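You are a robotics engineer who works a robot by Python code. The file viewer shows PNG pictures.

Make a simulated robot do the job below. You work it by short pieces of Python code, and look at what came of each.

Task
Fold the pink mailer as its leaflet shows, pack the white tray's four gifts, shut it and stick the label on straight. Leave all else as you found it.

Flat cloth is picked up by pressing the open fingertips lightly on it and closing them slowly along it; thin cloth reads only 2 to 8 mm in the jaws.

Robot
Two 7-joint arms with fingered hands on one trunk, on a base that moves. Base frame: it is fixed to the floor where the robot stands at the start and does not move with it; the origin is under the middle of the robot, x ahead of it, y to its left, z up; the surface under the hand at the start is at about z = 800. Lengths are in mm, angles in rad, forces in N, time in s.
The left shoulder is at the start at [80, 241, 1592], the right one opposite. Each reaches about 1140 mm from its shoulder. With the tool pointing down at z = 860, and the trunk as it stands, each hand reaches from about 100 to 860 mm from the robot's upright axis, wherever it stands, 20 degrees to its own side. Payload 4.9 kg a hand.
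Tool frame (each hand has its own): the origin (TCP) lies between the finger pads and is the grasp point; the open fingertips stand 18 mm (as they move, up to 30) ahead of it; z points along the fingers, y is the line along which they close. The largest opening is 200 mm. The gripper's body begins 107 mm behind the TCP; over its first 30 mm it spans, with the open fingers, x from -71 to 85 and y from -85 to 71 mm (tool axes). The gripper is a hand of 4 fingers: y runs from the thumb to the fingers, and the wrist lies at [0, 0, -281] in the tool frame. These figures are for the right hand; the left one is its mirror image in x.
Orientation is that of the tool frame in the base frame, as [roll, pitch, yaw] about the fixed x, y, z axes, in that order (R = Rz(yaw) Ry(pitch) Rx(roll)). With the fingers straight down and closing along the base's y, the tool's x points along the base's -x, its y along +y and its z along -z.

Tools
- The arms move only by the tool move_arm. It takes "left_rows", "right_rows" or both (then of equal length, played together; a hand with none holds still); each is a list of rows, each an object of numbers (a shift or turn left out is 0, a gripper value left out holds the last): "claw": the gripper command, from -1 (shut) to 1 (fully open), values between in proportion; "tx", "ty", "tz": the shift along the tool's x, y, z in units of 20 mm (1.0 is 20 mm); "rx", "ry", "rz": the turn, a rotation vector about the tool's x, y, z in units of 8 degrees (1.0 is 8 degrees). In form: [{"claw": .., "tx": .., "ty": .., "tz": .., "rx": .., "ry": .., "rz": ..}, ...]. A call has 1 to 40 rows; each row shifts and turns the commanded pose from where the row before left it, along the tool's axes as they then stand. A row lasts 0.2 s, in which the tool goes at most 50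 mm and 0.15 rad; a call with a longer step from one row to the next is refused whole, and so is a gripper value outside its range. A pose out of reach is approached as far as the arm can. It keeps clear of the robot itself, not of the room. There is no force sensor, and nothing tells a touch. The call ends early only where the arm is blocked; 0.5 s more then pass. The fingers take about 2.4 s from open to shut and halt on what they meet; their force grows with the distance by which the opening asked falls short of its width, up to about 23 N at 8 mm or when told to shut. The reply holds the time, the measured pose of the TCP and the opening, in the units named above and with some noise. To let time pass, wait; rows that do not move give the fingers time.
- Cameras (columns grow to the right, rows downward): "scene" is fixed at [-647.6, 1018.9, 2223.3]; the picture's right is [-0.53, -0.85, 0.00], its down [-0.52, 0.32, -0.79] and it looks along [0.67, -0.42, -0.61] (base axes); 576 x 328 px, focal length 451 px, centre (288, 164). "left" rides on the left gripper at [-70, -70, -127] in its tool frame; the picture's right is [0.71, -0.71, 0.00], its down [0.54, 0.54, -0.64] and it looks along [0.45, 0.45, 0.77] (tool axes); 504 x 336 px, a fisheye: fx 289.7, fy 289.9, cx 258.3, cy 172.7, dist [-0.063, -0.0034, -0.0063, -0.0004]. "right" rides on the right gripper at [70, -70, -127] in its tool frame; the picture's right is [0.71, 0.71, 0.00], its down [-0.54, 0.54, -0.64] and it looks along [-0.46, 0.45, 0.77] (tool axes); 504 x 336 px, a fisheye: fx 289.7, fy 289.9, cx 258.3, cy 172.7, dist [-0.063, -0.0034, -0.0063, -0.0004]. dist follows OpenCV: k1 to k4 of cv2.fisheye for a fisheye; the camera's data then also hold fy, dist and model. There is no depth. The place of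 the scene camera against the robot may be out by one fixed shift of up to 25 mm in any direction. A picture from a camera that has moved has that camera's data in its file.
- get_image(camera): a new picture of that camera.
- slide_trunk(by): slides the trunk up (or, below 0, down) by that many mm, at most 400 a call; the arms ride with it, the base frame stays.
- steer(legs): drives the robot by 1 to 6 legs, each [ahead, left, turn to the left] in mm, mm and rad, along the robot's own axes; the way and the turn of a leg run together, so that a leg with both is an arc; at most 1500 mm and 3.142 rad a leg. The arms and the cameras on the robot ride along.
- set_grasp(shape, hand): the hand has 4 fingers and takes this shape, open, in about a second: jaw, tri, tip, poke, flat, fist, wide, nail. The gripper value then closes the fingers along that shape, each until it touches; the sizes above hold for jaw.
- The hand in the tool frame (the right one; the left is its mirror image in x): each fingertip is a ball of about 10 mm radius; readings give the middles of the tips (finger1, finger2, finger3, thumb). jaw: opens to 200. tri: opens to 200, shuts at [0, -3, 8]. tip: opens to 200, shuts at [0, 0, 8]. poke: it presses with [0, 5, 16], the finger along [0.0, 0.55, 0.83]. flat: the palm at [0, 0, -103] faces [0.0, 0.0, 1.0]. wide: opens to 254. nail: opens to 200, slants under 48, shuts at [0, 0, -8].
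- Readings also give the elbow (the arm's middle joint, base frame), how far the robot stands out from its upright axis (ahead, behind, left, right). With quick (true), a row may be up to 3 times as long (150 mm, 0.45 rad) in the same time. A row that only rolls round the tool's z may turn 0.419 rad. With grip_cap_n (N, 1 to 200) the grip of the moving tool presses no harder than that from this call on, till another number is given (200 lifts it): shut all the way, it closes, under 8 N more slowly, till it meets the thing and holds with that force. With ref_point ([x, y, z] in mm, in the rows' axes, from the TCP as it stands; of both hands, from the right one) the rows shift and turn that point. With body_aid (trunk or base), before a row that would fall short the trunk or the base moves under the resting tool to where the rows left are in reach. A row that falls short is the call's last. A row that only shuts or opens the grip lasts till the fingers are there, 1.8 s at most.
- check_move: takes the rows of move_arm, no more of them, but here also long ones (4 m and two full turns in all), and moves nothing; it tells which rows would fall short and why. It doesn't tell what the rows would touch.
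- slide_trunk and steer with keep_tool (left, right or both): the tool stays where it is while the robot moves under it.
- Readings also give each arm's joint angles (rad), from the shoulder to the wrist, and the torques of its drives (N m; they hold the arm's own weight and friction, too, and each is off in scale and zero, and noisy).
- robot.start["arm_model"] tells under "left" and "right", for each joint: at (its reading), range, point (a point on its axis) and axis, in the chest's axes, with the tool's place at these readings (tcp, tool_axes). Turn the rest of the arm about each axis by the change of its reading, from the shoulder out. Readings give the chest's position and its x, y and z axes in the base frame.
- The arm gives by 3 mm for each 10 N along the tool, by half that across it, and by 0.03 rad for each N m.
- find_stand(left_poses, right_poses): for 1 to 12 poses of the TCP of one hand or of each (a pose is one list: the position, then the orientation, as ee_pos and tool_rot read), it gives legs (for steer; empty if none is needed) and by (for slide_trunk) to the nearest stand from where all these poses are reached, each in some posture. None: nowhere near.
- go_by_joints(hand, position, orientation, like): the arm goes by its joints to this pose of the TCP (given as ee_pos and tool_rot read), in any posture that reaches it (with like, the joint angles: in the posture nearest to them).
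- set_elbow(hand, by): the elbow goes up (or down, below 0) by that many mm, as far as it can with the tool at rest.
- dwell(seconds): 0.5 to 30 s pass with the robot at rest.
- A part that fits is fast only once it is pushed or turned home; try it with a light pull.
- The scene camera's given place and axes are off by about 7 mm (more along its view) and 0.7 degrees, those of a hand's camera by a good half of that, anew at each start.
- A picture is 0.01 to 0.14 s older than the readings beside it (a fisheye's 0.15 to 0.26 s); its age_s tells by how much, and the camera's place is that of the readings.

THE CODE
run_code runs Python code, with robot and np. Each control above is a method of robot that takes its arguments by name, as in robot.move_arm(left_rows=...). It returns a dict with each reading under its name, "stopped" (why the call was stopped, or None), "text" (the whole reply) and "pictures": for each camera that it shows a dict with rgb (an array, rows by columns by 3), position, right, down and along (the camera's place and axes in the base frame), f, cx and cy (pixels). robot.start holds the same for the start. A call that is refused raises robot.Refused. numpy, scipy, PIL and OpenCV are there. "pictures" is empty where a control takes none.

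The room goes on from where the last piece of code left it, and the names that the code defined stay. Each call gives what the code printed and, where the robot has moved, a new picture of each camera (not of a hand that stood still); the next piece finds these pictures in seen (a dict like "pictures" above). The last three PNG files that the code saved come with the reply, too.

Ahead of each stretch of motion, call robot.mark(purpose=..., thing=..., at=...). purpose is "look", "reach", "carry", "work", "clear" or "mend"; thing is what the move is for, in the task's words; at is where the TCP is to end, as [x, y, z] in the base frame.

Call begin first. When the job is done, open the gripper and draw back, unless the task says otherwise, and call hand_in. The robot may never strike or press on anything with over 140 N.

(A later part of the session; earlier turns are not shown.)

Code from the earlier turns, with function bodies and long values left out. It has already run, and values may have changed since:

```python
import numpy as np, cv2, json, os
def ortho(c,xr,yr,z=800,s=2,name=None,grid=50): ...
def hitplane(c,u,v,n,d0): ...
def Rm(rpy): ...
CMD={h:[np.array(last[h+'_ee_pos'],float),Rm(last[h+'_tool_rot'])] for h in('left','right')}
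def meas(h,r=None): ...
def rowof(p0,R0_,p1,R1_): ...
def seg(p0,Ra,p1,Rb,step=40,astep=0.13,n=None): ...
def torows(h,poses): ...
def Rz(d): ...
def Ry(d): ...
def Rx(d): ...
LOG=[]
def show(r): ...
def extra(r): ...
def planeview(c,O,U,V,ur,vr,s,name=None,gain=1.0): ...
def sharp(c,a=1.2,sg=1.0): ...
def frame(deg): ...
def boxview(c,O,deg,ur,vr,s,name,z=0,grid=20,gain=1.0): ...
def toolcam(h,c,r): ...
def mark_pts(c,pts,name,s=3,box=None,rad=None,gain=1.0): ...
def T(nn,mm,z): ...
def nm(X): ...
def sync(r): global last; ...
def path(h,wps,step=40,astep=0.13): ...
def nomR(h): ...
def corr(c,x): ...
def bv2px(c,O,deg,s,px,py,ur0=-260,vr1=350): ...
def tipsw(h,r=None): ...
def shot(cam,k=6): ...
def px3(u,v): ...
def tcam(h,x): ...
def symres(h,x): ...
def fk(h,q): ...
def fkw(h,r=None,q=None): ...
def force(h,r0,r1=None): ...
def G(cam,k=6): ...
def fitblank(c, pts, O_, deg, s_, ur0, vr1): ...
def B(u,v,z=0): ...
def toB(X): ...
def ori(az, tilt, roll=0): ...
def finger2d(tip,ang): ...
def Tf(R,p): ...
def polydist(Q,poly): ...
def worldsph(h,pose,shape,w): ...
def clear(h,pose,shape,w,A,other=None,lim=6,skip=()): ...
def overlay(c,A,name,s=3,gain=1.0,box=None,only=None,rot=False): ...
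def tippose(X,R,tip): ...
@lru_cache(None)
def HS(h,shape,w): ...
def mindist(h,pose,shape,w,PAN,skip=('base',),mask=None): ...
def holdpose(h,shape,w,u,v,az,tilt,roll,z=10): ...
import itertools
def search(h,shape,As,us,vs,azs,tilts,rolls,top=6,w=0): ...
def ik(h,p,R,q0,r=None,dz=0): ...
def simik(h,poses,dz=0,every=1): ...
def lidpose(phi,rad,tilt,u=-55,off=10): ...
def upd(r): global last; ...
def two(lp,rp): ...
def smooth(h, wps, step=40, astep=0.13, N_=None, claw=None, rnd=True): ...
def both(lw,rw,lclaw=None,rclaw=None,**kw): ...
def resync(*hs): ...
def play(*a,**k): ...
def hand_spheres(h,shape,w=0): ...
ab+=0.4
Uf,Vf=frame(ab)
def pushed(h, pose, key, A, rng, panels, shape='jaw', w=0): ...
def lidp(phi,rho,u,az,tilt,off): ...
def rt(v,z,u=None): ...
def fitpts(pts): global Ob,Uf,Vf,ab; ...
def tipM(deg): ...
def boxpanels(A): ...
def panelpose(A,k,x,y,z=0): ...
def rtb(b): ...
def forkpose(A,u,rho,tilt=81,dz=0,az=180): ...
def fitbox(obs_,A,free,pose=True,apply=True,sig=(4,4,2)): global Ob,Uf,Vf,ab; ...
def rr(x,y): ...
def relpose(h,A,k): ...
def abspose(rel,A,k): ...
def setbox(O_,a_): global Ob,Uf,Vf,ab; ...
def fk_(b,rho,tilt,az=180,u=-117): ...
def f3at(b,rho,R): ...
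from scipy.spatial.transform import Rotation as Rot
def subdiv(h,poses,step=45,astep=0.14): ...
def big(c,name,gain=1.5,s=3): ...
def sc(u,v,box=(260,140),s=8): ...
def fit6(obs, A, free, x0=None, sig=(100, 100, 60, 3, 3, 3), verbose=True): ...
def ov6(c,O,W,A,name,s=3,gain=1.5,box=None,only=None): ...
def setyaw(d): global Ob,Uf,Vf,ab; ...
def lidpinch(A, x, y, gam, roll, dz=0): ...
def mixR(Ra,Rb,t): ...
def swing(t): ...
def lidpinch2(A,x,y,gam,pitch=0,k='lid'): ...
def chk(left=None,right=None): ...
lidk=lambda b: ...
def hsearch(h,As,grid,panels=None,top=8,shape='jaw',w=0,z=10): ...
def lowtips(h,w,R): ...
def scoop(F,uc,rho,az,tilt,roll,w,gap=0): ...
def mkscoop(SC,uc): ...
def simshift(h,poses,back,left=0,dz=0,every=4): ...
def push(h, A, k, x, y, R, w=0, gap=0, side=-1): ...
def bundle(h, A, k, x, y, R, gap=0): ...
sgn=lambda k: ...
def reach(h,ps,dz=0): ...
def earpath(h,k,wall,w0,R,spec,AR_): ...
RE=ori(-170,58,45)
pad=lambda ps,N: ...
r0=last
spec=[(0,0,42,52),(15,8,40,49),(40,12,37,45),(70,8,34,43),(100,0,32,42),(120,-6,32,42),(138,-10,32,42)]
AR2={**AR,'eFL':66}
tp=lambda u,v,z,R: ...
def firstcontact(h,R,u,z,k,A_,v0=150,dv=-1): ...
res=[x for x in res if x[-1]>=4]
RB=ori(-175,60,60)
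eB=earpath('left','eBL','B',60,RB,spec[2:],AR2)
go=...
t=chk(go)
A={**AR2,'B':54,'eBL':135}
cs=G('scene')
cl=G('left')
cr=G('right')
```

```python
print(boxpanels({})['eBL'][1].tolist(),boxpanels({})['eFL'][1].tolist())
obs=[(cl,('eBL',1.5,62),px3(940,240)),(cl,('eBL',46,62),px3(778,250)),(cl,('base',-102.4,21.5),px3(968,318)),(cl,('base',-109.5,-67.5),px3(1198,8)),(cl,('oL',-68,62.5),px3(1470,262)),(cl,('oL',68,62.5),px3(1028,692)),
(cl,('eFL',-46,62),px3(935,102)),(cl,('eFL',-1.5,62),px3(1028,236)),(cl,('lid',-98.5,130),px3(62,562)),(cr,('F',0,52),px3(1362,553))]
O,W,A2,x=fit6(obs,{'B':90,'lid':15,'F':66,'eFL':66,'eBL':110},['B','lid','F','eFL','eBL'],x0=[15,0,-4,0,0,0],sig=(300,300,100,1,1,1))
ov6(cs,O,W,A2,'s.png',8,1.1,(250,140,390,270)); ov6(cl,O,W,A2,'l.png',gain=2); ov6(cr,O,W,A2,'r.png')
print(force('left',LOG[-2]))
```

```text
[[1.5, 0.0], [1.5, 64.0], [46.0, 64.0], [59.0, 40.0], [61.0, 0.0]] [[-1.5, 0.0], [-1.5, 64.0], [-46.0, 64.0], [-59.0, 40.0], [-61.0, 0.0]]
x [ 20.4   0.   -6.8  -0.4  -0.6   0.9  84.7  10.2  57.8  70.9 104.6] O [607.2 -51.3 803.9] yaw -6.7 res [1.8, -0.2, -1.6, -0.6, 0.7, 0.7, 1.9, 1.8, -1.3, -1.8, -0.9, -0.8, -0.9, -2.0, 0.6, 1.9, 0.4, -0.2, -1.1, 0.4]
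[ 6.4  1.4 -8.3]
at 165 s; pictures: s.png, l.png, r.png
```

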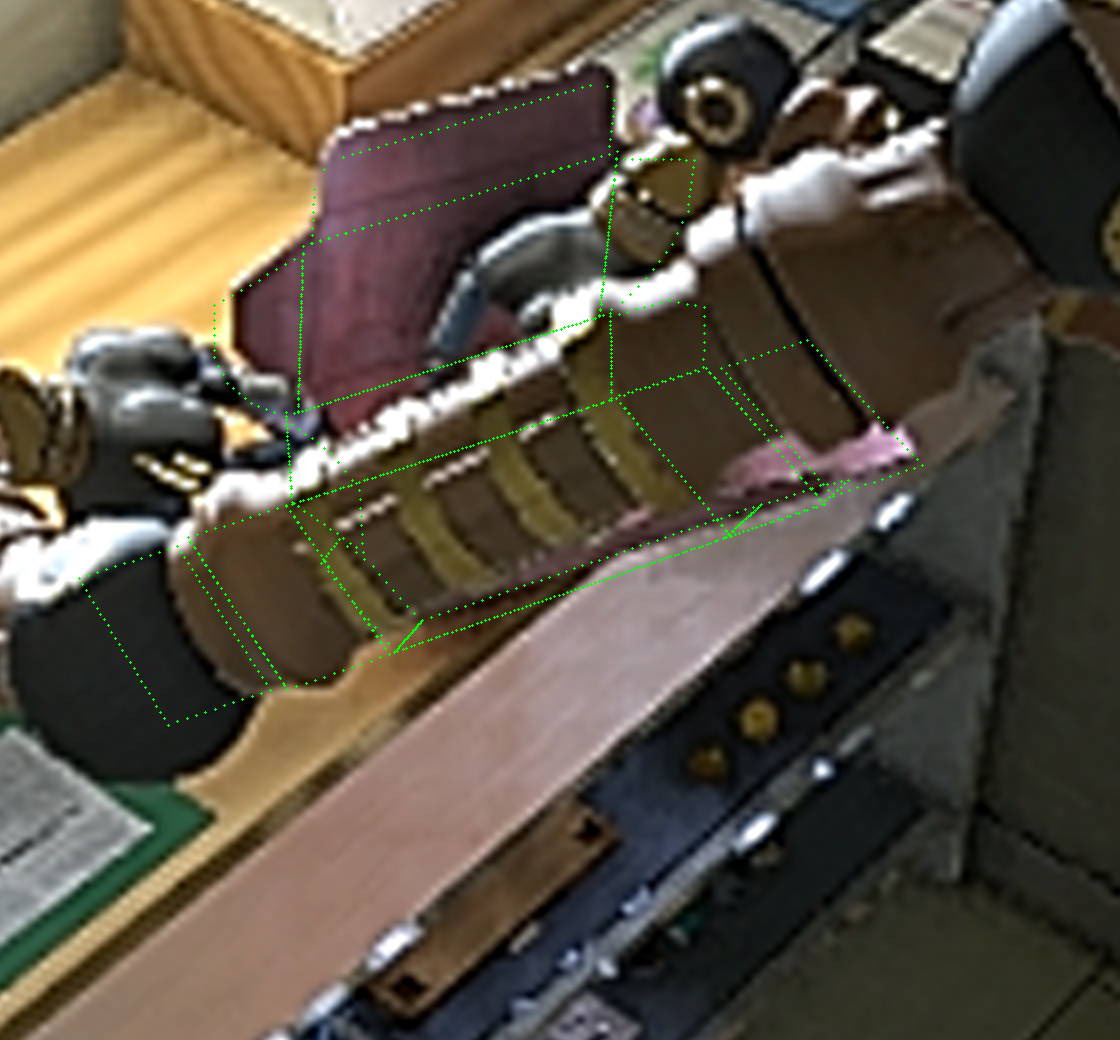

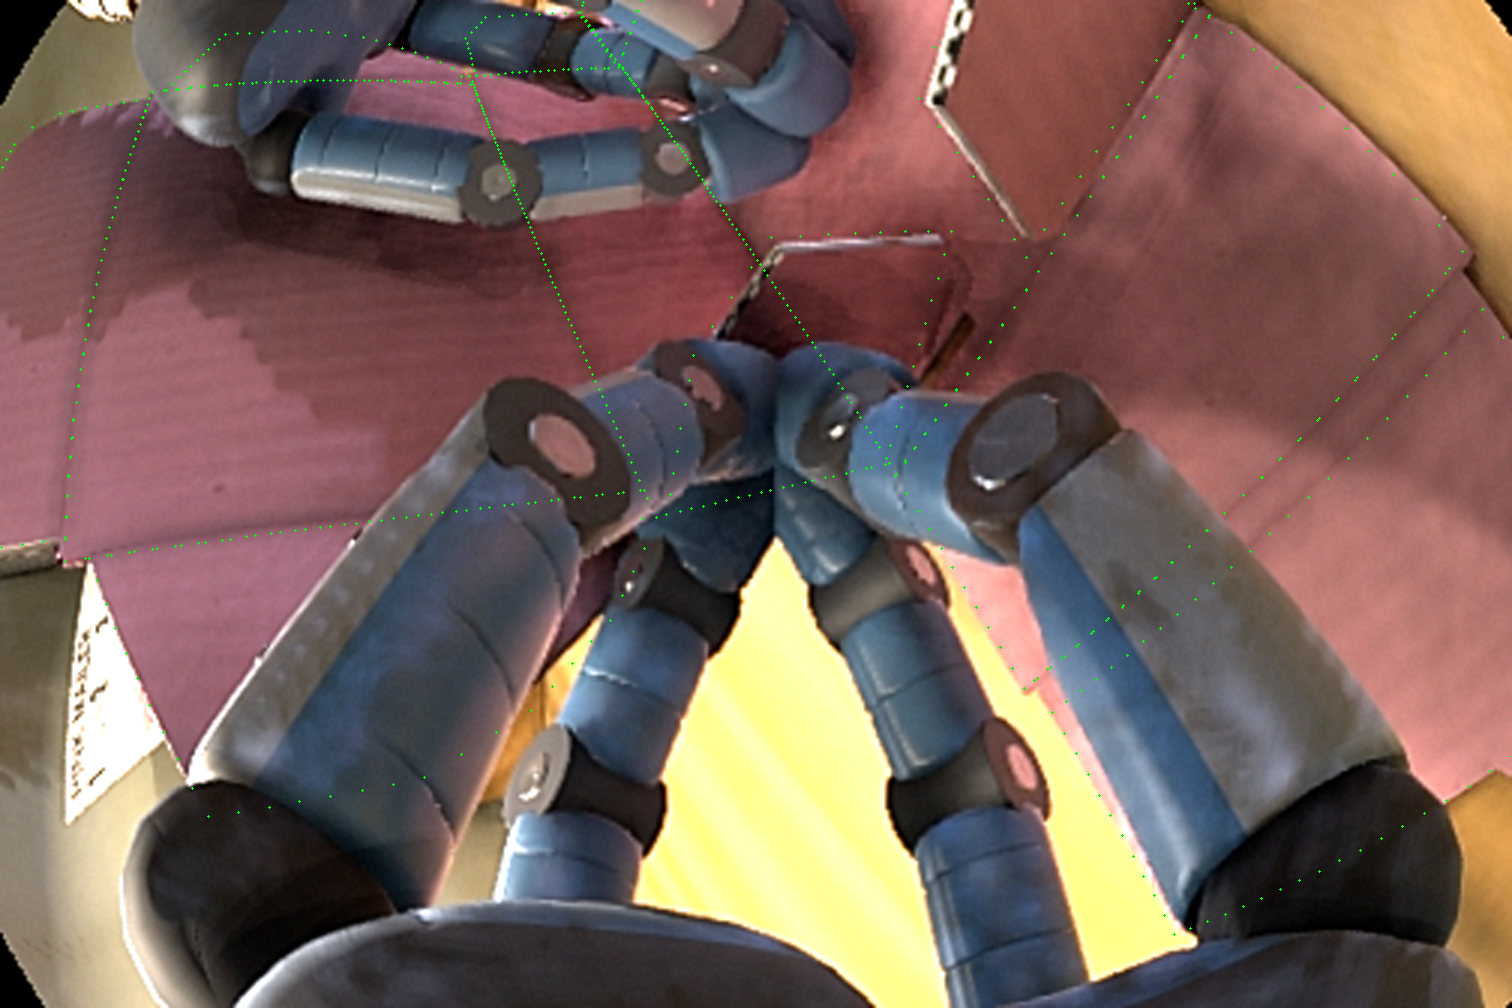

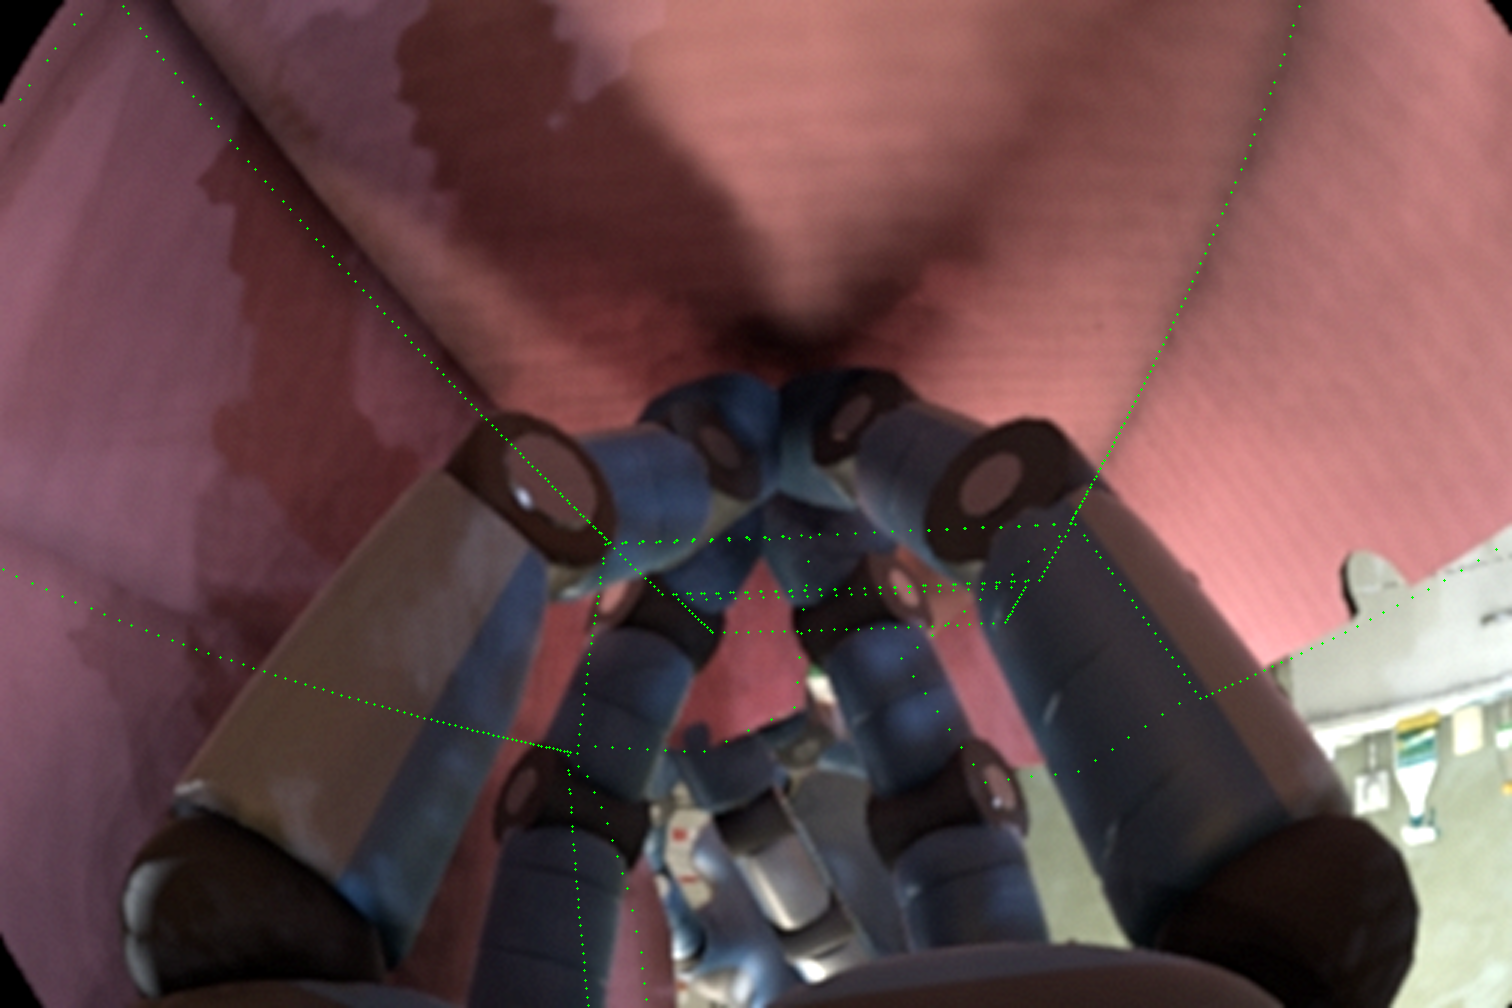

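```python
O,W,A2,x=fit6(obs,{'B':90,'lid':15,'F':66,'eFL':66,'eBL':110},['B','lid','F','eFL','eBL'],x0=[15,0,-4,0,0,0],sig=(300,300,100,.01,.01,.01))
setbox(O,ab+x[2]); A=A2
print(toB(tipsw('left')).round(),toB(tipsw('right')).round(1))
print(clear('left',meas('left'),'jaw',0,A,lim=6)); print(clear('right',meas('right'),'jaw',0,A,lim=6,skip=('base','table')))
print(nm(B(0,0,0)),[nm(B(u,v,0)).round() for u,v in((109,-68),(109,68),(172,-68),(241,-64),(241,64),(-109,-68))])
```

```text
x [ 20.2  -0.4  -6.8  -0.   -0.    0.   84.2   9.2  59.1  71.  103.9] O [606.9 -51.  803. ] yaw -6.7 res [2.1, -0.2, -1.8, -0.7, 0.8, 0.5, 2.3, 1.6, -1.0, -2.0, -1.5, -0.4, -1.3, -1.7, 0.9, 1.8, 0.6, -0.2, -1.3, -0.6]
[[-111.   39.   56.]
 [-116.   53.   53.]
 [-121.   47.   43.]
 [-118.   34.   44.]] [[-25.    1.2  12.2]
 [-35.6   5.4  17.6]
 [-34.1  17.8  18.6]
 [-22.8  13.   12.5]]
[('eBL', 'f1tip', -1), ('eBL', 'f2tip', 1), ('eBL', 'f1d', 2), ('eBL', 'f2d', 4), ('dL', 'f2m', 5)]
[('lid', 'palm', 0)]
[606.9 -51.  803. ] [array([ 504., -127.,  803.]), array([ 630., -177.,  803.]), array([ 480., -186.,  803.]), array([ 458., -251.,  803.]), array([ 577., -299.,  803.]), array([584.,  75., 803.])]
at 165 s; pictures: none, as the robot has not moved
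```

```python
AR={'B':63,'lid':19,'F':62,'eFL':70,'eBL':68}
RBc=CMD['left'][1]
fin=[tp(-120,34,45,RBc),tp(-106,30,42,RBc),tp(-92,33,42,RBc),tp(-83,41,42,RBc)]
RH=ori(-160,30,45)
hsearch('left',[AR,{**AR,'B':88}],[[-40,-25],[-10,0],[-175,-160,-145],[22,30],[45]],panels=('F','eFL','B','eBL','lid','dL','tuck'),top=5)
hl0=holdpose('left','jaw',0,-30,-3,-160,28,45,z=20); hl1=holdpose('left','jaw',0,-30,-3,-160,28,45,z=5)
RRr=ori(-10,58,135)
print([ (ro,round(np.degrees(Rot.from_matrix(CMD['right'][1].T@ori(-10,58,ro)).magnitude()))) for ro in(45,135,-45)])
for ro in (45,-45):
    print(ro); earpath('right','eFR','F',62,ori(-10,58,ro),spec,AR)
    P,names=HS('right','jaw',0); R_=ori(-10,58,ro); print('cam',(np.array([Uf,Vf,[0,0,1]])@R_@[70,-70,-127]).round())
```

```text
(15, 13, (-25, -10, -145, 30, 45))
    (10, 13, (-40, 0, -145, 30, 45))
    (10, 13, (-25, 0, -145, 30, 45))
    (7, 13, (-40, -10, -145, 30, 45))
    (6, 15, (-40, -10, -145, 22, 45))
[(45, 28), (135, 92), (-45, 95)]
45
    0 [ 158. -118.   21.] ('f3m', [57.0, 63.0], np.float64(34.0)) 497 []
    15 [161. -95.  33.] ('f3d', [55.0, 61.0], np.float64(27.5)) 495 []
    40 [155. -66.  39.] ('f3d', [48.0, 58.0], np.float64(21.0)) 503 []
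    70 [139. -47.  44.] ('f3tip', [36.0, 50.0], np.float64(18.0)) 509 []
    100 [117. -43.  49.] ('f2tip', [39.0, 40.0], np.float64(18.0)) 508 []
    120 [101. -48.  52.] ('f2tip', [39.0, 43.0], np.float64(17.5)) 505 []
    138 [ 87. -54.  51.] ('f1tip', [31.0, 35.0], np.float64(17.5)) 505 [('F', 'f1m', 11), ('F', 'f1d', 13)]
cam [158. -28. -17.]
-45
    0 [ 158. -118.   21.] ('f2m', [57.0, 63.0], np.float64(34.0)) 497 []
    15 [161. -95.  33.] ('f2d', [55.0, 61.0], np.float64(27.5)) 495 []
    40 [155. -66.  39.] ('f2d', [48.0, 58.0], np.float64(21.0)) 503 []
    70 [139. -47.  44.] ('f2tip', [36.0, 50.0], np.float64(18.0)) 509 []
    100 [117. -43.  49.] ('f1tip', [39.0, 40.0], np.float64(18.0)) 508 []
    120 [101. -48.  52.] ('f1tip', [39.0, 43.0], np.float64(17.5)) 505 []
    138 [ 87. -54.  51.] ('thtip', [31.0, 35.0], np.float64(17.5)) 505 [('F', 'thm', 11), ('F', 'thd', 13)]
cam [  89. -116.   67.]
at 165 s; pictures: none, as the robot has not moved
```

```python
RF=ori(-5,58,-45); RBk=ori(-2,60,-60)
import io,contextlib
def quiet(f,*a,**k):
    with contextlib.redirect_stdout(io.StringIO()): return f(*a,**k)
specF=[(15,8,40,49),(40,12,37,46),(70,8,32,44),(100,0,30,43),(120,-6,30,43),(138,-10,30,43)]
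eFR=quiet(earpath,'right','eFR','F',62,RF,specF,AR)
R0c=CMD['right'][1]
test=path('right',[tp(20,-10,90,mixR(R0c,RF,.2)),tp(130,-120,95,mixR(R0c,RF,.8)),tp(160,-130,28,RF)]+eFR+[tp(198,50,42,RF),tp(160,122,31,RBk),tp(85,40,42,RBk),tp(250,-88,25,ori(0,65,-45)),tp(150,0,110,ori(0,65,-45)),tp(100,0,35,ori(-90,10,-135))],step=45,astep=0.14)
print(len(test))
for back in(0,100,170): print(back); simshift('right',test,back,every=5)
print(chk(None,test[:40])[:250])
```

```text
59
0
  start [-0.89 -0.01  0.55  1.87  0.34 -1.45 -1.46] 0.0
   0 [-0.88 -0.04  0.56  1.95  0.4  -1.51 -1.37] 0.0 0.0 elbow [ 158. -302.  988.]
   5 [-0.76 -0.29  0.55  2.2   0.75 -1.47 -0.81] 0.0 0.0 elbow [  74. -383.  998.]
   10 [-0.52 -0.63  0.39  2.25  1.05 -1.13 -0.5 ] 0.0 0.0 elbow [ -66. -428. 1052.]
   15 [-0.51 -0.48  0.49  2.05  1.15 -1.15 -0.44] 0.0 0.0 elbow [ -14. -402. 1023.]
   20 [-0.52 -0.38  0.59  1.98  1.15 -1.25 -0.46] 0.0 0.0 elbow [  25. -386. 1008.]
   25 [-0.6  -0.08  0.87  1.71  1.09 -1.49 -0.37] 0.0 0.0 elbow [ 142. -332.  988.]
   30 [-0.6  -0.49  0.67  1.92  1.38 -1.22 -0.55] 0.0 0.0 elbow [  -8. -424. 1027.]
   35 [-0.65 -0.47  0.75  2.01  1.4  -1.29 -0.56] 0.0 0.0 elbow [   8. -428. 1023.]
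   40 [-0.51 -0.53  0.49  2.13  1.15 -0.92  0.05] 0.0 0.0 elbow [ -29. -412. 1031.]
   45 [-0.13 -0.55  0.02  2.25  0.44 -0.8   0.99] 0.0 0.0 elbow [ -67. -327. 1033.]
   50 [ 0.3  -0.49 -0.5   2.26 -0.2  -1.09  1.82] 0.0 0.0 elbow [ -35. -228. 1025.]
   55 [ 0.62 -0.28 -0.93  2.14 -0.39 -1.59  2.54] 0.0 0.0 elbow [  69. -217.  999.]
   58 [ 1.05 -0.09 -1.41  2.02 -0.22 -1.87  3.  ] 0.0 0.1 elbow [ 148. -250.  990.]
100
  start [-0.79  0.23  0.61  1.62  0.27 -1.47 -1.66] 0.0
   0 [-0.79  0.21  0.64  1.7   0.32 -1.55 -1.57] 0.0 0.0 elbow [ 138. -228. 1006.]
   5 [-0.83 -0.02  0.76  1.99  0.69 -1.61 -0.96] 0.0 0.0 elbow [  64. -305.  988.]
   10 [-0.7  -0.41  0.61  2.09  1.04 -1.23 -0.45] 0.0 0.0 elbow [ -67. -412. 1012.]
   15 [-0.69 -0.25  0.73  1.87  1.1  -1.26 -0.44] 0.0 0.0 elbow [ -15. -372.  995.]
   20 [-0.67 -0.11  0.83  1.79  1.05 -1.38 -0.5 ] 0.0 0.0 elbow [  30. -339.  989.]
   25 [-0.55  0.28  1.04  1.46  0.81 -1.65 -0.53] 0.0 0.0 elbow [ 171. -258. 1012.]
   30 [-0.84 -0.26  0.97  1.75  1.29 -1.33 -0.53] 0.0 0.0 elbow [  -8. -392.  998.]
   35 [-0.92 -0.21  1.1   1.82  1.29 -1.43 -0.55] 0.0 0.0 elbow [  13. -382.  995.]
   40 [-0.86 -0.34  0.82  1.96  1.12 -0.95  0.12] 0.0 0.0 elbow [ -29. -412. 1005.]
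   45 [-0.59 -0.34  0.38  2.1   0.39 -0.82  1.2 ] 0.0 0.0 elbow [ -57. -375. 1002.]
   50 [-0.43 -0.19  0.08  2.09 -0.14 -1.19  2.09] 0.0 0.0 elbow [  -7. -321.  989.]
   55 [-0.41  0.05  0.02  1.93 -0.21 -1.64  2.7 ] 0.0 0.0 elbow [  90. -276.  992.]
   58 [-0.48  0.19  0.15  1.78 -0.14 -1.83  3.  ] 0.0 0.5 elbow [ 143. -250. 1005.]
170
  start [-0.69  0.41  0.62  1.4   0.2  -1.44 -1.77] 0.0
   0 [-0.7   0.39  0.66  1.49  0.24 -1.53 -1.68] 0.0 0.0 elbow [ 130. -192. 1035.]
   5 [-0.82  0.2   0.88  1.81  0.56 -1.69 -1.11] 0.0 0.0 elbow [  61. -239. 1003.]
   10 [-0.89 -0.25  0.85  1.96  1.02 -1.31 -0.47] 0.0 0.0 elbow [ -69. -384.  996.]
   15 [-0.87 -0.04  1.02  1.72  1.   -1.38 -0.51] 0.0 0.0 elbow [ -10. -319.  988.]
   20 [-0.76  0.15  1.09  1.62  0.87 -1.53 -0.62] 0.0 0.0 elbow [  48. -268.  997.]
   25 [-0.43  0.5   1.08  1.23  0.59 -1.66 -0.67] 0.0 0.0 elbow [ 187. -238. 1054.]
   30 [-0.88  0.07  1.27  1.59  1.03 -1.59 -0.64] 0.0 0.0 elbow [  19. -291.  991.]
   35 [-0.86  0.23  1.37  1.66  0.92 -1.78 -0.74] 0.0 0.0 elbow [  62. -244. 1003.]
   40 [-1.46  0.26  1.87  1.81  0.84 -1.43 -0.21] 0.0 0.0 elbow [  11. -204. 1000.]
   45 [-1.53  0.66  2.08  1.96  0.37 -1.23  0.21] 0.0 0.0 elbow [   7.  -44. 1070.]
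   50 [-1.38  1.08  2.09  1.94 -0.22 -0.96  0.65] 0.0 0.0 elbow [  72.   71. 1209.]
   55 [-1.04  1.53  2.3   1.75 -0.95 -0.58  1.25] 0.0 0.0 elbow [ 215.   67. 1391.]
   58 [-0.82  1.66  2.46  1.58 -1.59 -0.52  1.97] 0.0 0.0 elbow [ 287.    7. 1442.]
every row is in reach
right fingertips at the last pose, as now bent (base frame): [[585.0, -29.0, 910.0], [595.0, -34.0, 904.0], [590.0, -39.0, 894.0], [580.0, -33.0, 899.0]]
at 165 s; pictures: scene
```

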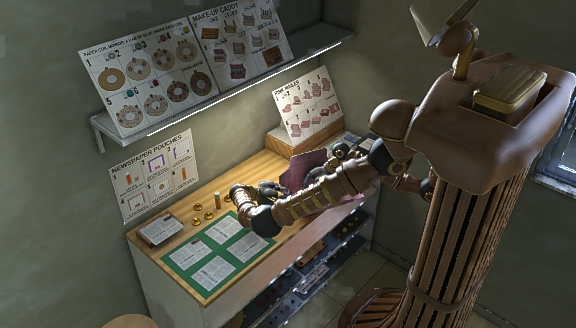

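```python
def chain(h,start,fn):
    sv=CMD[h]; CMD[h]=[start[0],start[1]]
    try: return fn()
    finally: CMD[h]=sv
def audit(h,ps,A_,w=0,lim=4,skip=(),other=None,ow=0,shape='jaw'):
    bad=0
    for i,q in enumerate(ps):
        ww=w(i) if callable(w) else w; Ai=A_(i) if callable(A_) else A_
        o=None if other is None else ('left' if h=='right' else 'right',other[min(i,len(other)-1)][:2],'jaw',ow(i) if callable(ow) else ow)
        c=clear(h,q[:2],shape,int(ww),Ai,other=o,lim=lim,skip=skip)
        if c: print('  ',h,i,toB(q[0]).round(),c[:3]); bad+=1
    return bad
HL=(-25,-8,-148,29,45)
hl0=holdpose('left','jaw',0,*HL,z=22); hl1=holdpose('left','jaw',0,*HL,z=4.5)
lp=subdiv('left',fin)
lp+=chain('left',lp[-1],lambda:smooth('left',[tp(-98,26,58,mixR(RBc,hl0[1],.1)),tp(-85,2,88,mixR(RBc,hl0[1],.5)),tp(-45,-8,70,mixR(RBc,hl0[1],.9)),hl0],step=20,astep=0.085))
lp+=seg(*hl0,*holdpose('left','jaw',0,*HL,z=11),n=1)+seg(*holdpose('left','jaw',0,*HL,z=11),*hl1,n=1)
preR=tp(161,-136,28,RF)
rp=[tuple(CMD['right'])]*4+smooth('right',[tp(-22,3,34,R0c),tp(30,-25,92,mixR(R0c,RF,.25)),tp(115,-105,100,mixR(R0c,RF,.7)),tp(160,-140,62,mixR(R0c,RF,.95)),preR],step=30,astep=0.135)
print(len(lp),len(rp))
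audit('left',lp[4:],AR,other=rp[4:],skip=('base','table')); audit('right',rp[4:],AR,skip=('base','table'))
N_=max(len(lp),len(rp)); print(chk(pad(lp,N_),pad(rp,N_))[:200])
```

```text
16 18
   left 0 [-104.   28.   58.] [('eBL', 'f3m', -13), ('eBL', 'f3d', -6), ('eBL', 'f2m', 1)]
   left 1 [-104.   19.   70.] [('eBL', 'f3m', -7), ('eBL', 'f3d', -2)]
every row is in reach
left fingertips at the last pose, as now bent (base frame): [[595.0, 120.0, 816.0], [607.0, 125.0, 816.0], [602.0, 135.0, 809.0], [589.0, 130.0, 809.0]]
right fingertips at the l
at 165 s; pictures: scene
```

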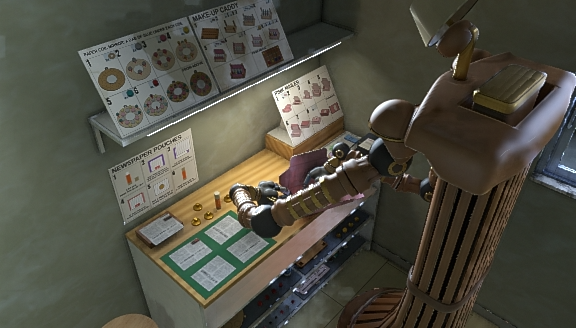

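```python
lp=subdiv('left',fin)
lp+=chain('left',lp[-1],lambda:smooth('left',[tp(-100,26,60,mixR(RBc,hl0[1],.08)),tp(-104,4,92,mixR(RBc,hl0[1],.3))],step=22,astep=0.085))
k0=len(lp)
lp+=chain('left',lp[-1],lambda:smooth('left',[tp(-88,-6,96,mixR(RBc,hl0[1],.6)),tp(-50,-8,72,mixR(RBc,hl0[1],.9)),hl0],step=14,astep=0.06))
lp+=seg(*hl0,*holdpose('left','jaw',0,*HL,z=11),n=1)+seg(*holdpose('left','jaw',0,*HL,z=11),*hl1,n=1)
rp=[tuple(CMD['right'])]*(k0-1)+rp[4:]
print(k0,len(lp),len(rp))
b=audit('left',lp[k0-1:],AR,other=rp[k0-1:],skip=('base','table'),lim=6)
N_=max(len(lp),len(rp)); t=chk(pad(lp,N_),pad(rp,N_)); print(t[:50])
if b==0 and t.startswith('every'):
    robot.mark(purpose='work',thing='pink mailer: back left ear, then hold with the left hand',at=[float(x) for x in lp[-1][0]])
    r=play(left=lp,right=rp)
    cs=G('scene');cl=G('left'); cr=G('right'); overlay(cl,AR,'l.png',3,1.8); overlay(cr,AR,'r.png',3,1.5); overlay(cs,AR,'s.png',8,1.1,(250,140,390,270))
    print(toB(tipsw('left')).round(1))
```

```text
8 21 21
every row is in reach
left fingertips at the last 
  >> left joints allow a turn about the tool's z of: [4.712, -3.316]
  >> right joints allow a turn about the tool's z of: [3.142, -5.236]
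left [596.1 131.2 825.5] err [ 1.4 -1.6  5. ] [-0.  -0.2 -0.2] w 0.0 jaw q [ 0.72  1.32 -2.25  1.85  1.1  -0.52  0.74]
right [444.7 -40.9 834.2] err [ 0.6  2.8 -1.6] [ 0.1  0.  -0.1] w 0.1 jaw q [-0.42 -0.68  0.32  2.12  1.18 -1.01 -0.53]
t 170.1 stopped None
[[-11.   -3.9  18.6]
 [-16.9   6.6  19.8]
 [-27.3   0.   12.7]
 [-20.8 -11.2  11.3]]
at 173 s; pictures: scene, right, left, l.png, r.png, s.png
```

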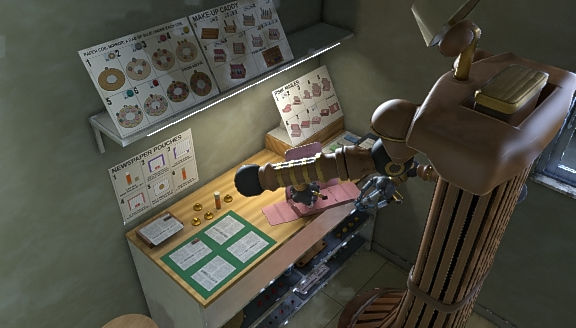

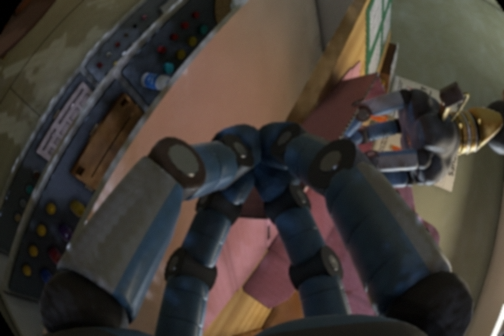

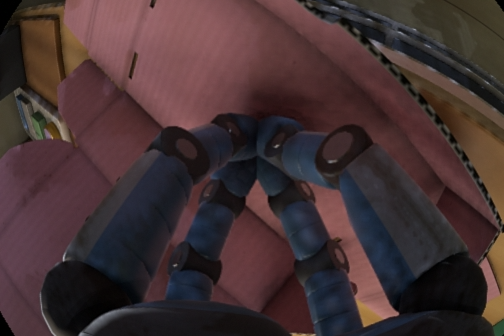

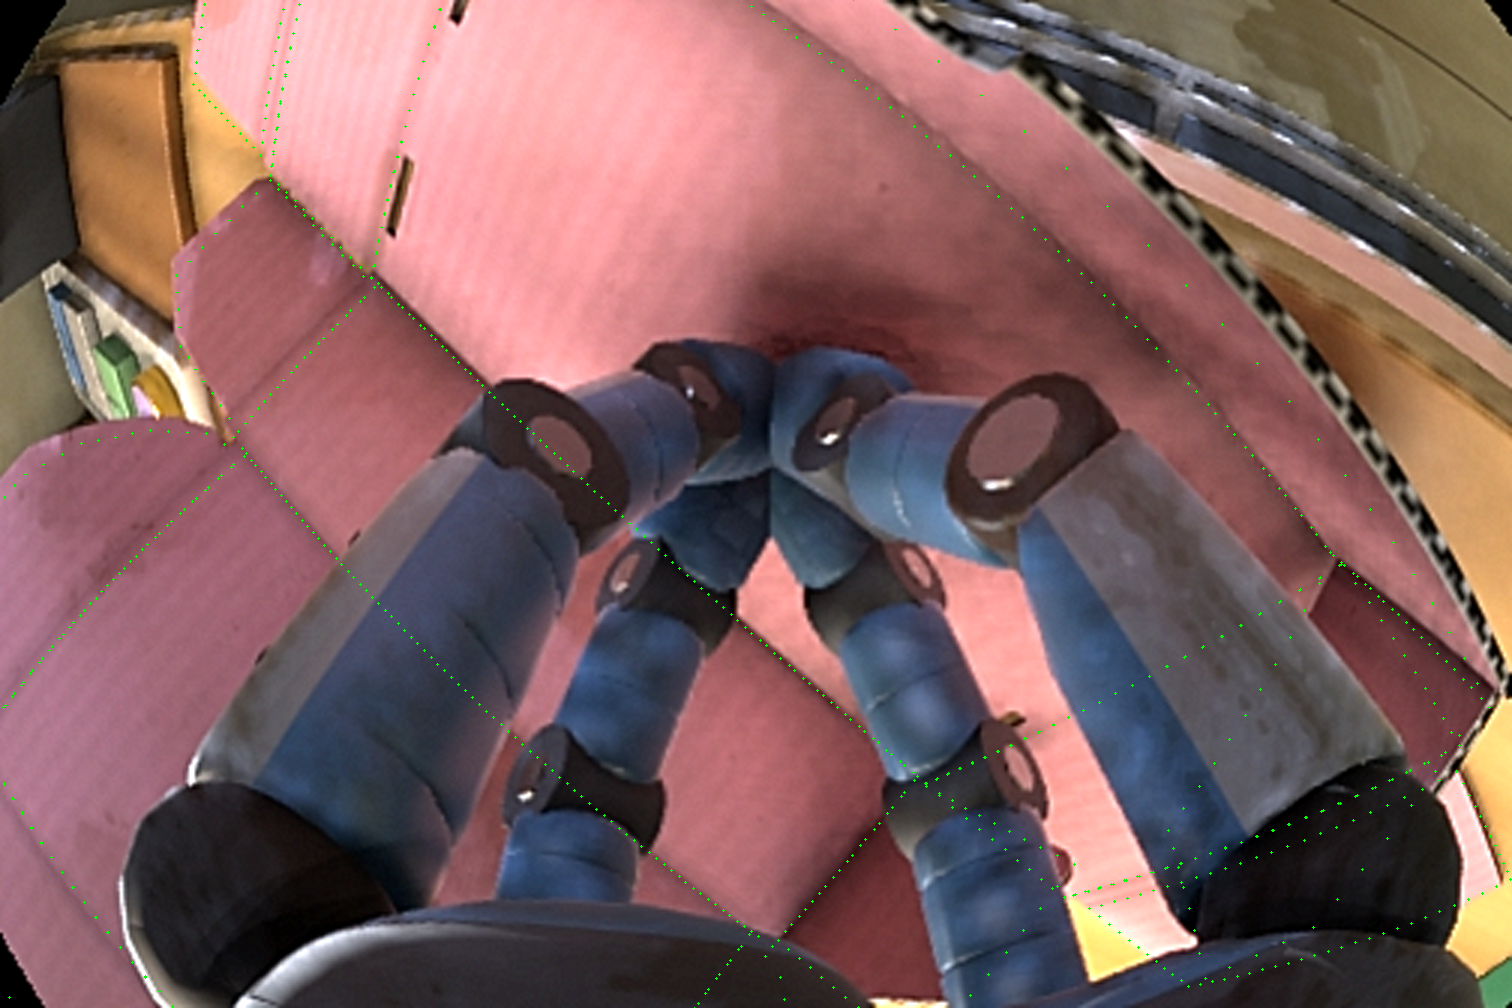

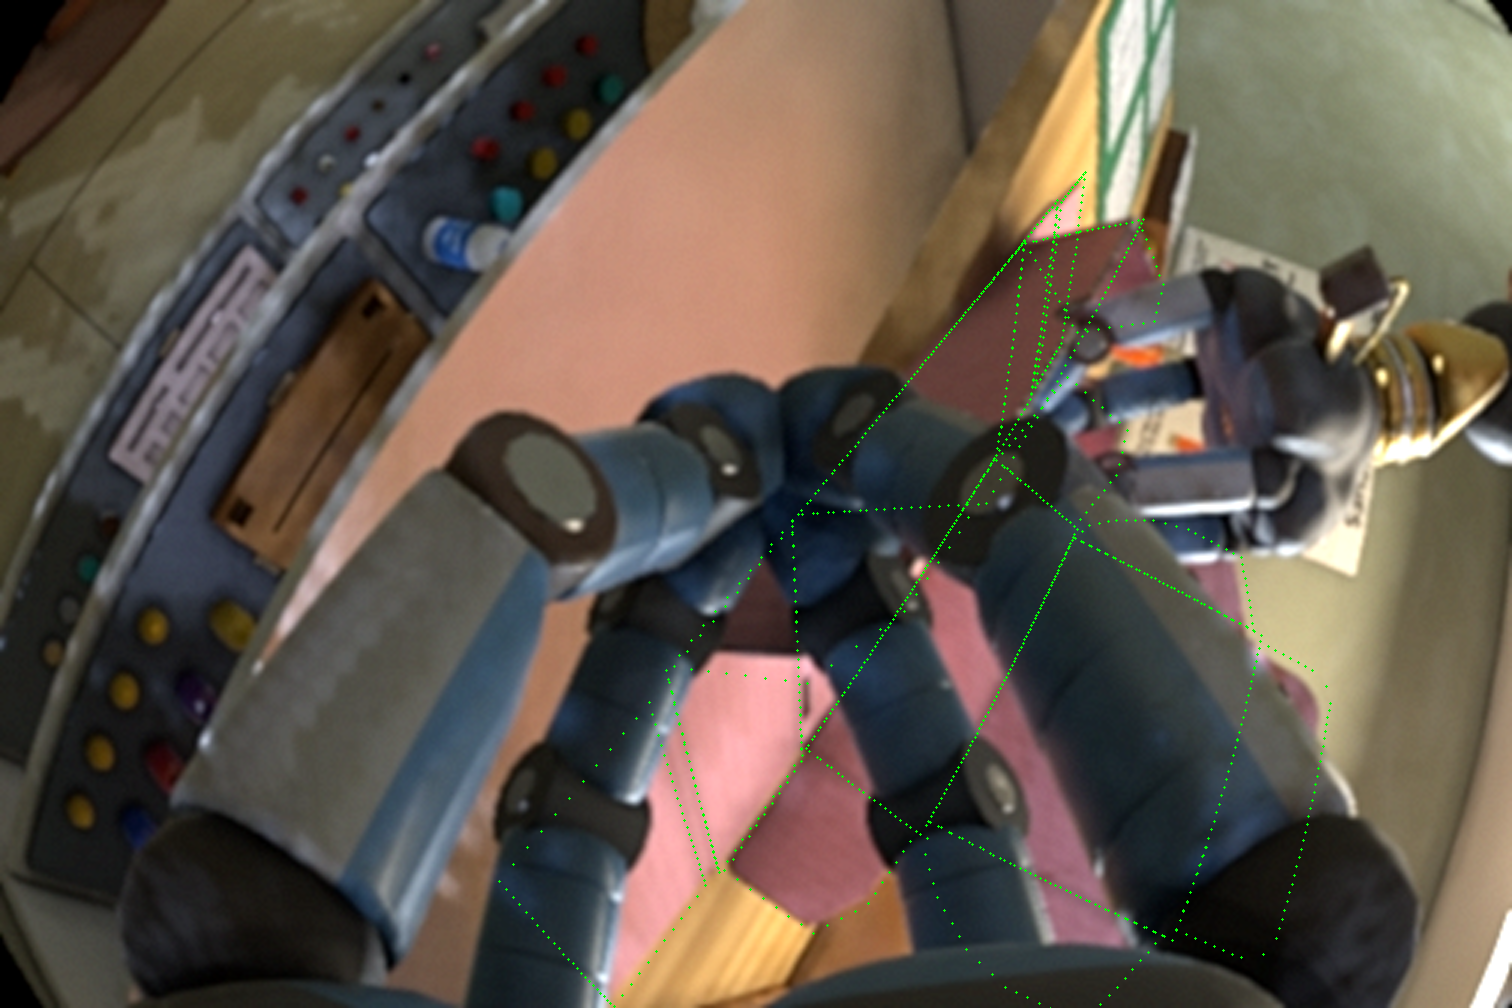

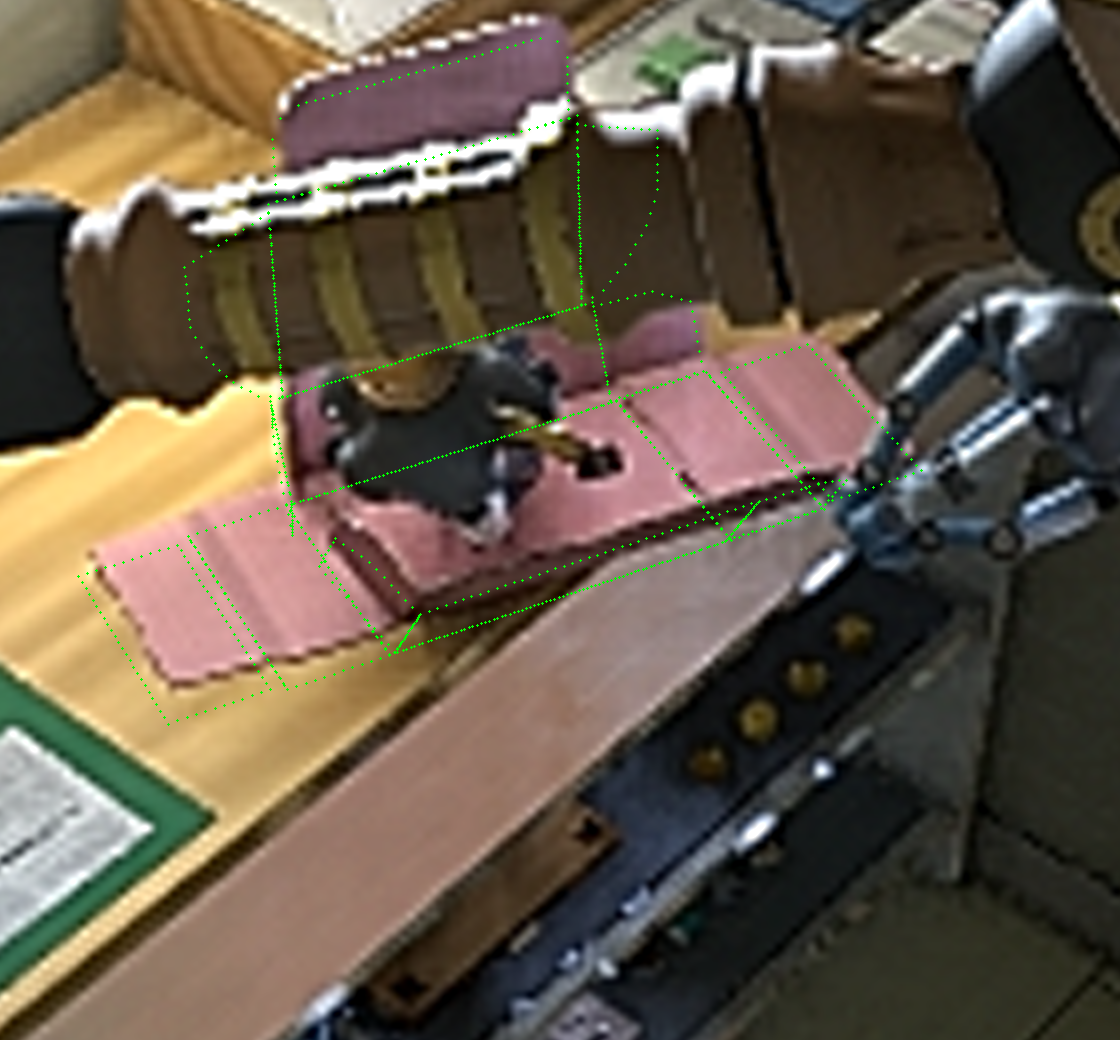

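```python
AR={'B':63,'lid':19,'F':62,'eFL':70,'eBL':66}
Rf2=ori(5,60,-45)
fr=[tp(161,-120,28,RF),tp(160,-95,33,RF),tp(155,-62,38,RF),tp(138,-40,41,mixR(RF,Rf2,.4)),tp(115,-34,42,Rf2),tp(98,-35,43,Rf2),tp(83,-43,44,Rf2)]
def touchang(h,ps,k,A_,rng=np.arange(170,-20,-1.)):
    # the least fold of k that leaves the hand on its outer side
    P,names=HS(h,'jaw',0); X=ps[0]+P[:,:3]@ps[1].T; poly=boxpanels(A_)[k][1]
    for e in rng:
        X0,Rp=panelpose({**A_,k:e},k,0,0,-1); Lc=(X-X0)@Rp; dd=np.hypot(polydist(Lc[:,:2],poly),Lc[:,2])-P[:,3]-1
        if dd.min()<0: i=dd.argmin(); return int(e),names[i],Lc[i,:2].round().tolist()
for q in fr: print([ (touchang('right',q,'eFR',{**AR,'F':f}),clear('right',q,'jaw',0,{**AR,'F':f},lim=8,skip=('eFR',))[:1]) for f in(58,85)])
Rb1=ori(-2,60,-60); Rb2=ori(-25,62,-45)
br=[tp(158,122,31,Rb1),tp(159,95,34,Rb1),tp(155,62,38,mixR(Rb1,Rb2,.2)),tp(138,38,40,mixR(Rb1,Rb2,.6)),tp(115,31,41,mixR(Rb1,Rb2,.9)),tp(98,32,42,Rb2),tp(83,41,42,Rb2)]
print(firstcontact('right',Rb1,158,31,'eBR',AR))
for q in br: print([ (touchang('right',q,'eBR',{**AR,'B':f}),clear('right',q,'jaw',0,{**AR,'B':f,'eFR':68},lim=8,skip=('eBR',))[:2]) for f in(58,86)])
```

```text
[((-2, 'f2d', [58.0, 58.0]), []), (None, [])]
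[((27, 'f2d', [52.0, 62.0]), []), ((3, 'f2d', [54.0, 60.0]), [])]
[((50, 'f2d', [36.0, 66.0]), []), ((36, 'f2d', [52.0, 55.0]), [])]
[((75, 'f2tip', [21.0, 59.0]), []), ((70, 'f2tip', [43.0, 45.0]), [])]
[((99, 'f1tip', [26.0, 46.0]), []), ((105, 'f1tip', [45.0, 28.0]), [])]
[((119, 'f1tip', [28.0, 47.0]), []), ((135, 'f1tip', [46.0, 30.0]), [])]
[((138, 'f1tip', [33.0, 48.0]), []), ((170, 'f1d', [63.0, 18.0]), [('F', 'thm', 2)])]
(np.int64(114), 'thd', np.float64(0.88), [-39.0, 70.0], 13)
[((-3, 'thd', [-44.0, 70.0]), []), (None, [])]
[((26, 'f1d', [-57.0, 58.0]), []), ((4, 'thd', [-33.0, 70.0]), [])]
[((52, 'f1d', [-39.0, 63.0]), []), ((35, 'f1d', [-54.0, 51.0]), [])]
[((76, 'f1tip', [-21.0, 58.0]), []), ((71, 'f1tip', [-43.0, 43.0]), [])]
[((100, 'f1tip', [-18.0, 58.0]), [('eFR', 'thm', 6)]), ((103, 'f1tip', [-43.0, 43.0]), [('eFR', 'thm', 6)])]
[((116, 'f1tip', [-19.0, 60.0]), [('eFR', 'thm', -5), ('eFR', 'thp', 0)]), ((129, 'f2tip', [-45.0, 30.0]), [('eFR', 'thm', -5), ('eFR', 'thp', 0)])]
[((136, 'f2tip', [-31.0, 46.0]), [('eFR', 'thp', -4), ('eFR', 'thm', 4)]), ((160, 'f2tip', [-46.0, 30.0]), [('eFR', 'thp', -4), ('dR', 'f2p', -1)])]
at 173 s; pictures: none, as the robot has not moved
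```

```python
Rb2=ori(-18,62,-45)
rp=subdiv('right',fr,step=27)
rp+=chain('right',rp[-1],lambda:smooth('right',[tp(115,-26,46,Rf2),tp(160,2,48,Rf2),tp(198,60,42,mixR(Rf2,Rb1,.7)),tp(198,114,33,Rb1),tp(172,126,31,Rb1),tp(158,123,31,Rb1)],step=27))
audit('right',rp[8:],{**AR,'eFR':68},other=[tuple(CMD['left'])])
t=chk(None,rp); print(len(rp),t[:50])
robot.mark(purpose='work',thing='pink mailer: front right ear',at=[float(x) for x in fr[-1][0]])
r=play(right=rp)
A={**AR,'eFR':68}
cs=G('scene');cl=G('left'); cr=G('right'); overlay(cl,A,'l.png',3,1.5); overlay(cr,A,'r.png',3,1.5)
```

```text
right 0 [ 91. -42.  48.] [('eFR', 'thm', -11), ('eFR', 'f3m', -5), ('eFR', 'thd', 0)]
   right 1 [113. -31.  50.] [('eFR', 'thd', -9), ('eFR', 'f3m', -4), ('eFR', 'f1m', -4)]
   right 2 [136. -18.  51.] [('eFR', 'thtip', -10), ('eFR', 'f1d', -9), ('eFR', 'f1tip', -4)]
19 every row is in reach
right fingertips at the last
  >> right joints allow a turn about the tool's z of: [4.014, -2.443]
left [596.2 131.2 825.4] err [ 1.5 -1.6  4.9] [ 0.  -0.1 -0.2] w 0.0 jaw q [ 0.73  1.32 -2.25  1.86  1.09 -0.53  0.74]
right [702.1 -70.5 834.9] err [ 0.1  0.6 -3.6] [-0.2  0.1 -0.1] w 0.1 jaw q [-0.48  0.02  0.86  1.63  1.03 -1.6  -0.45]
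t 179.4 stopped None
at 182 s; pictures: scene, right, l.png, r.png
```

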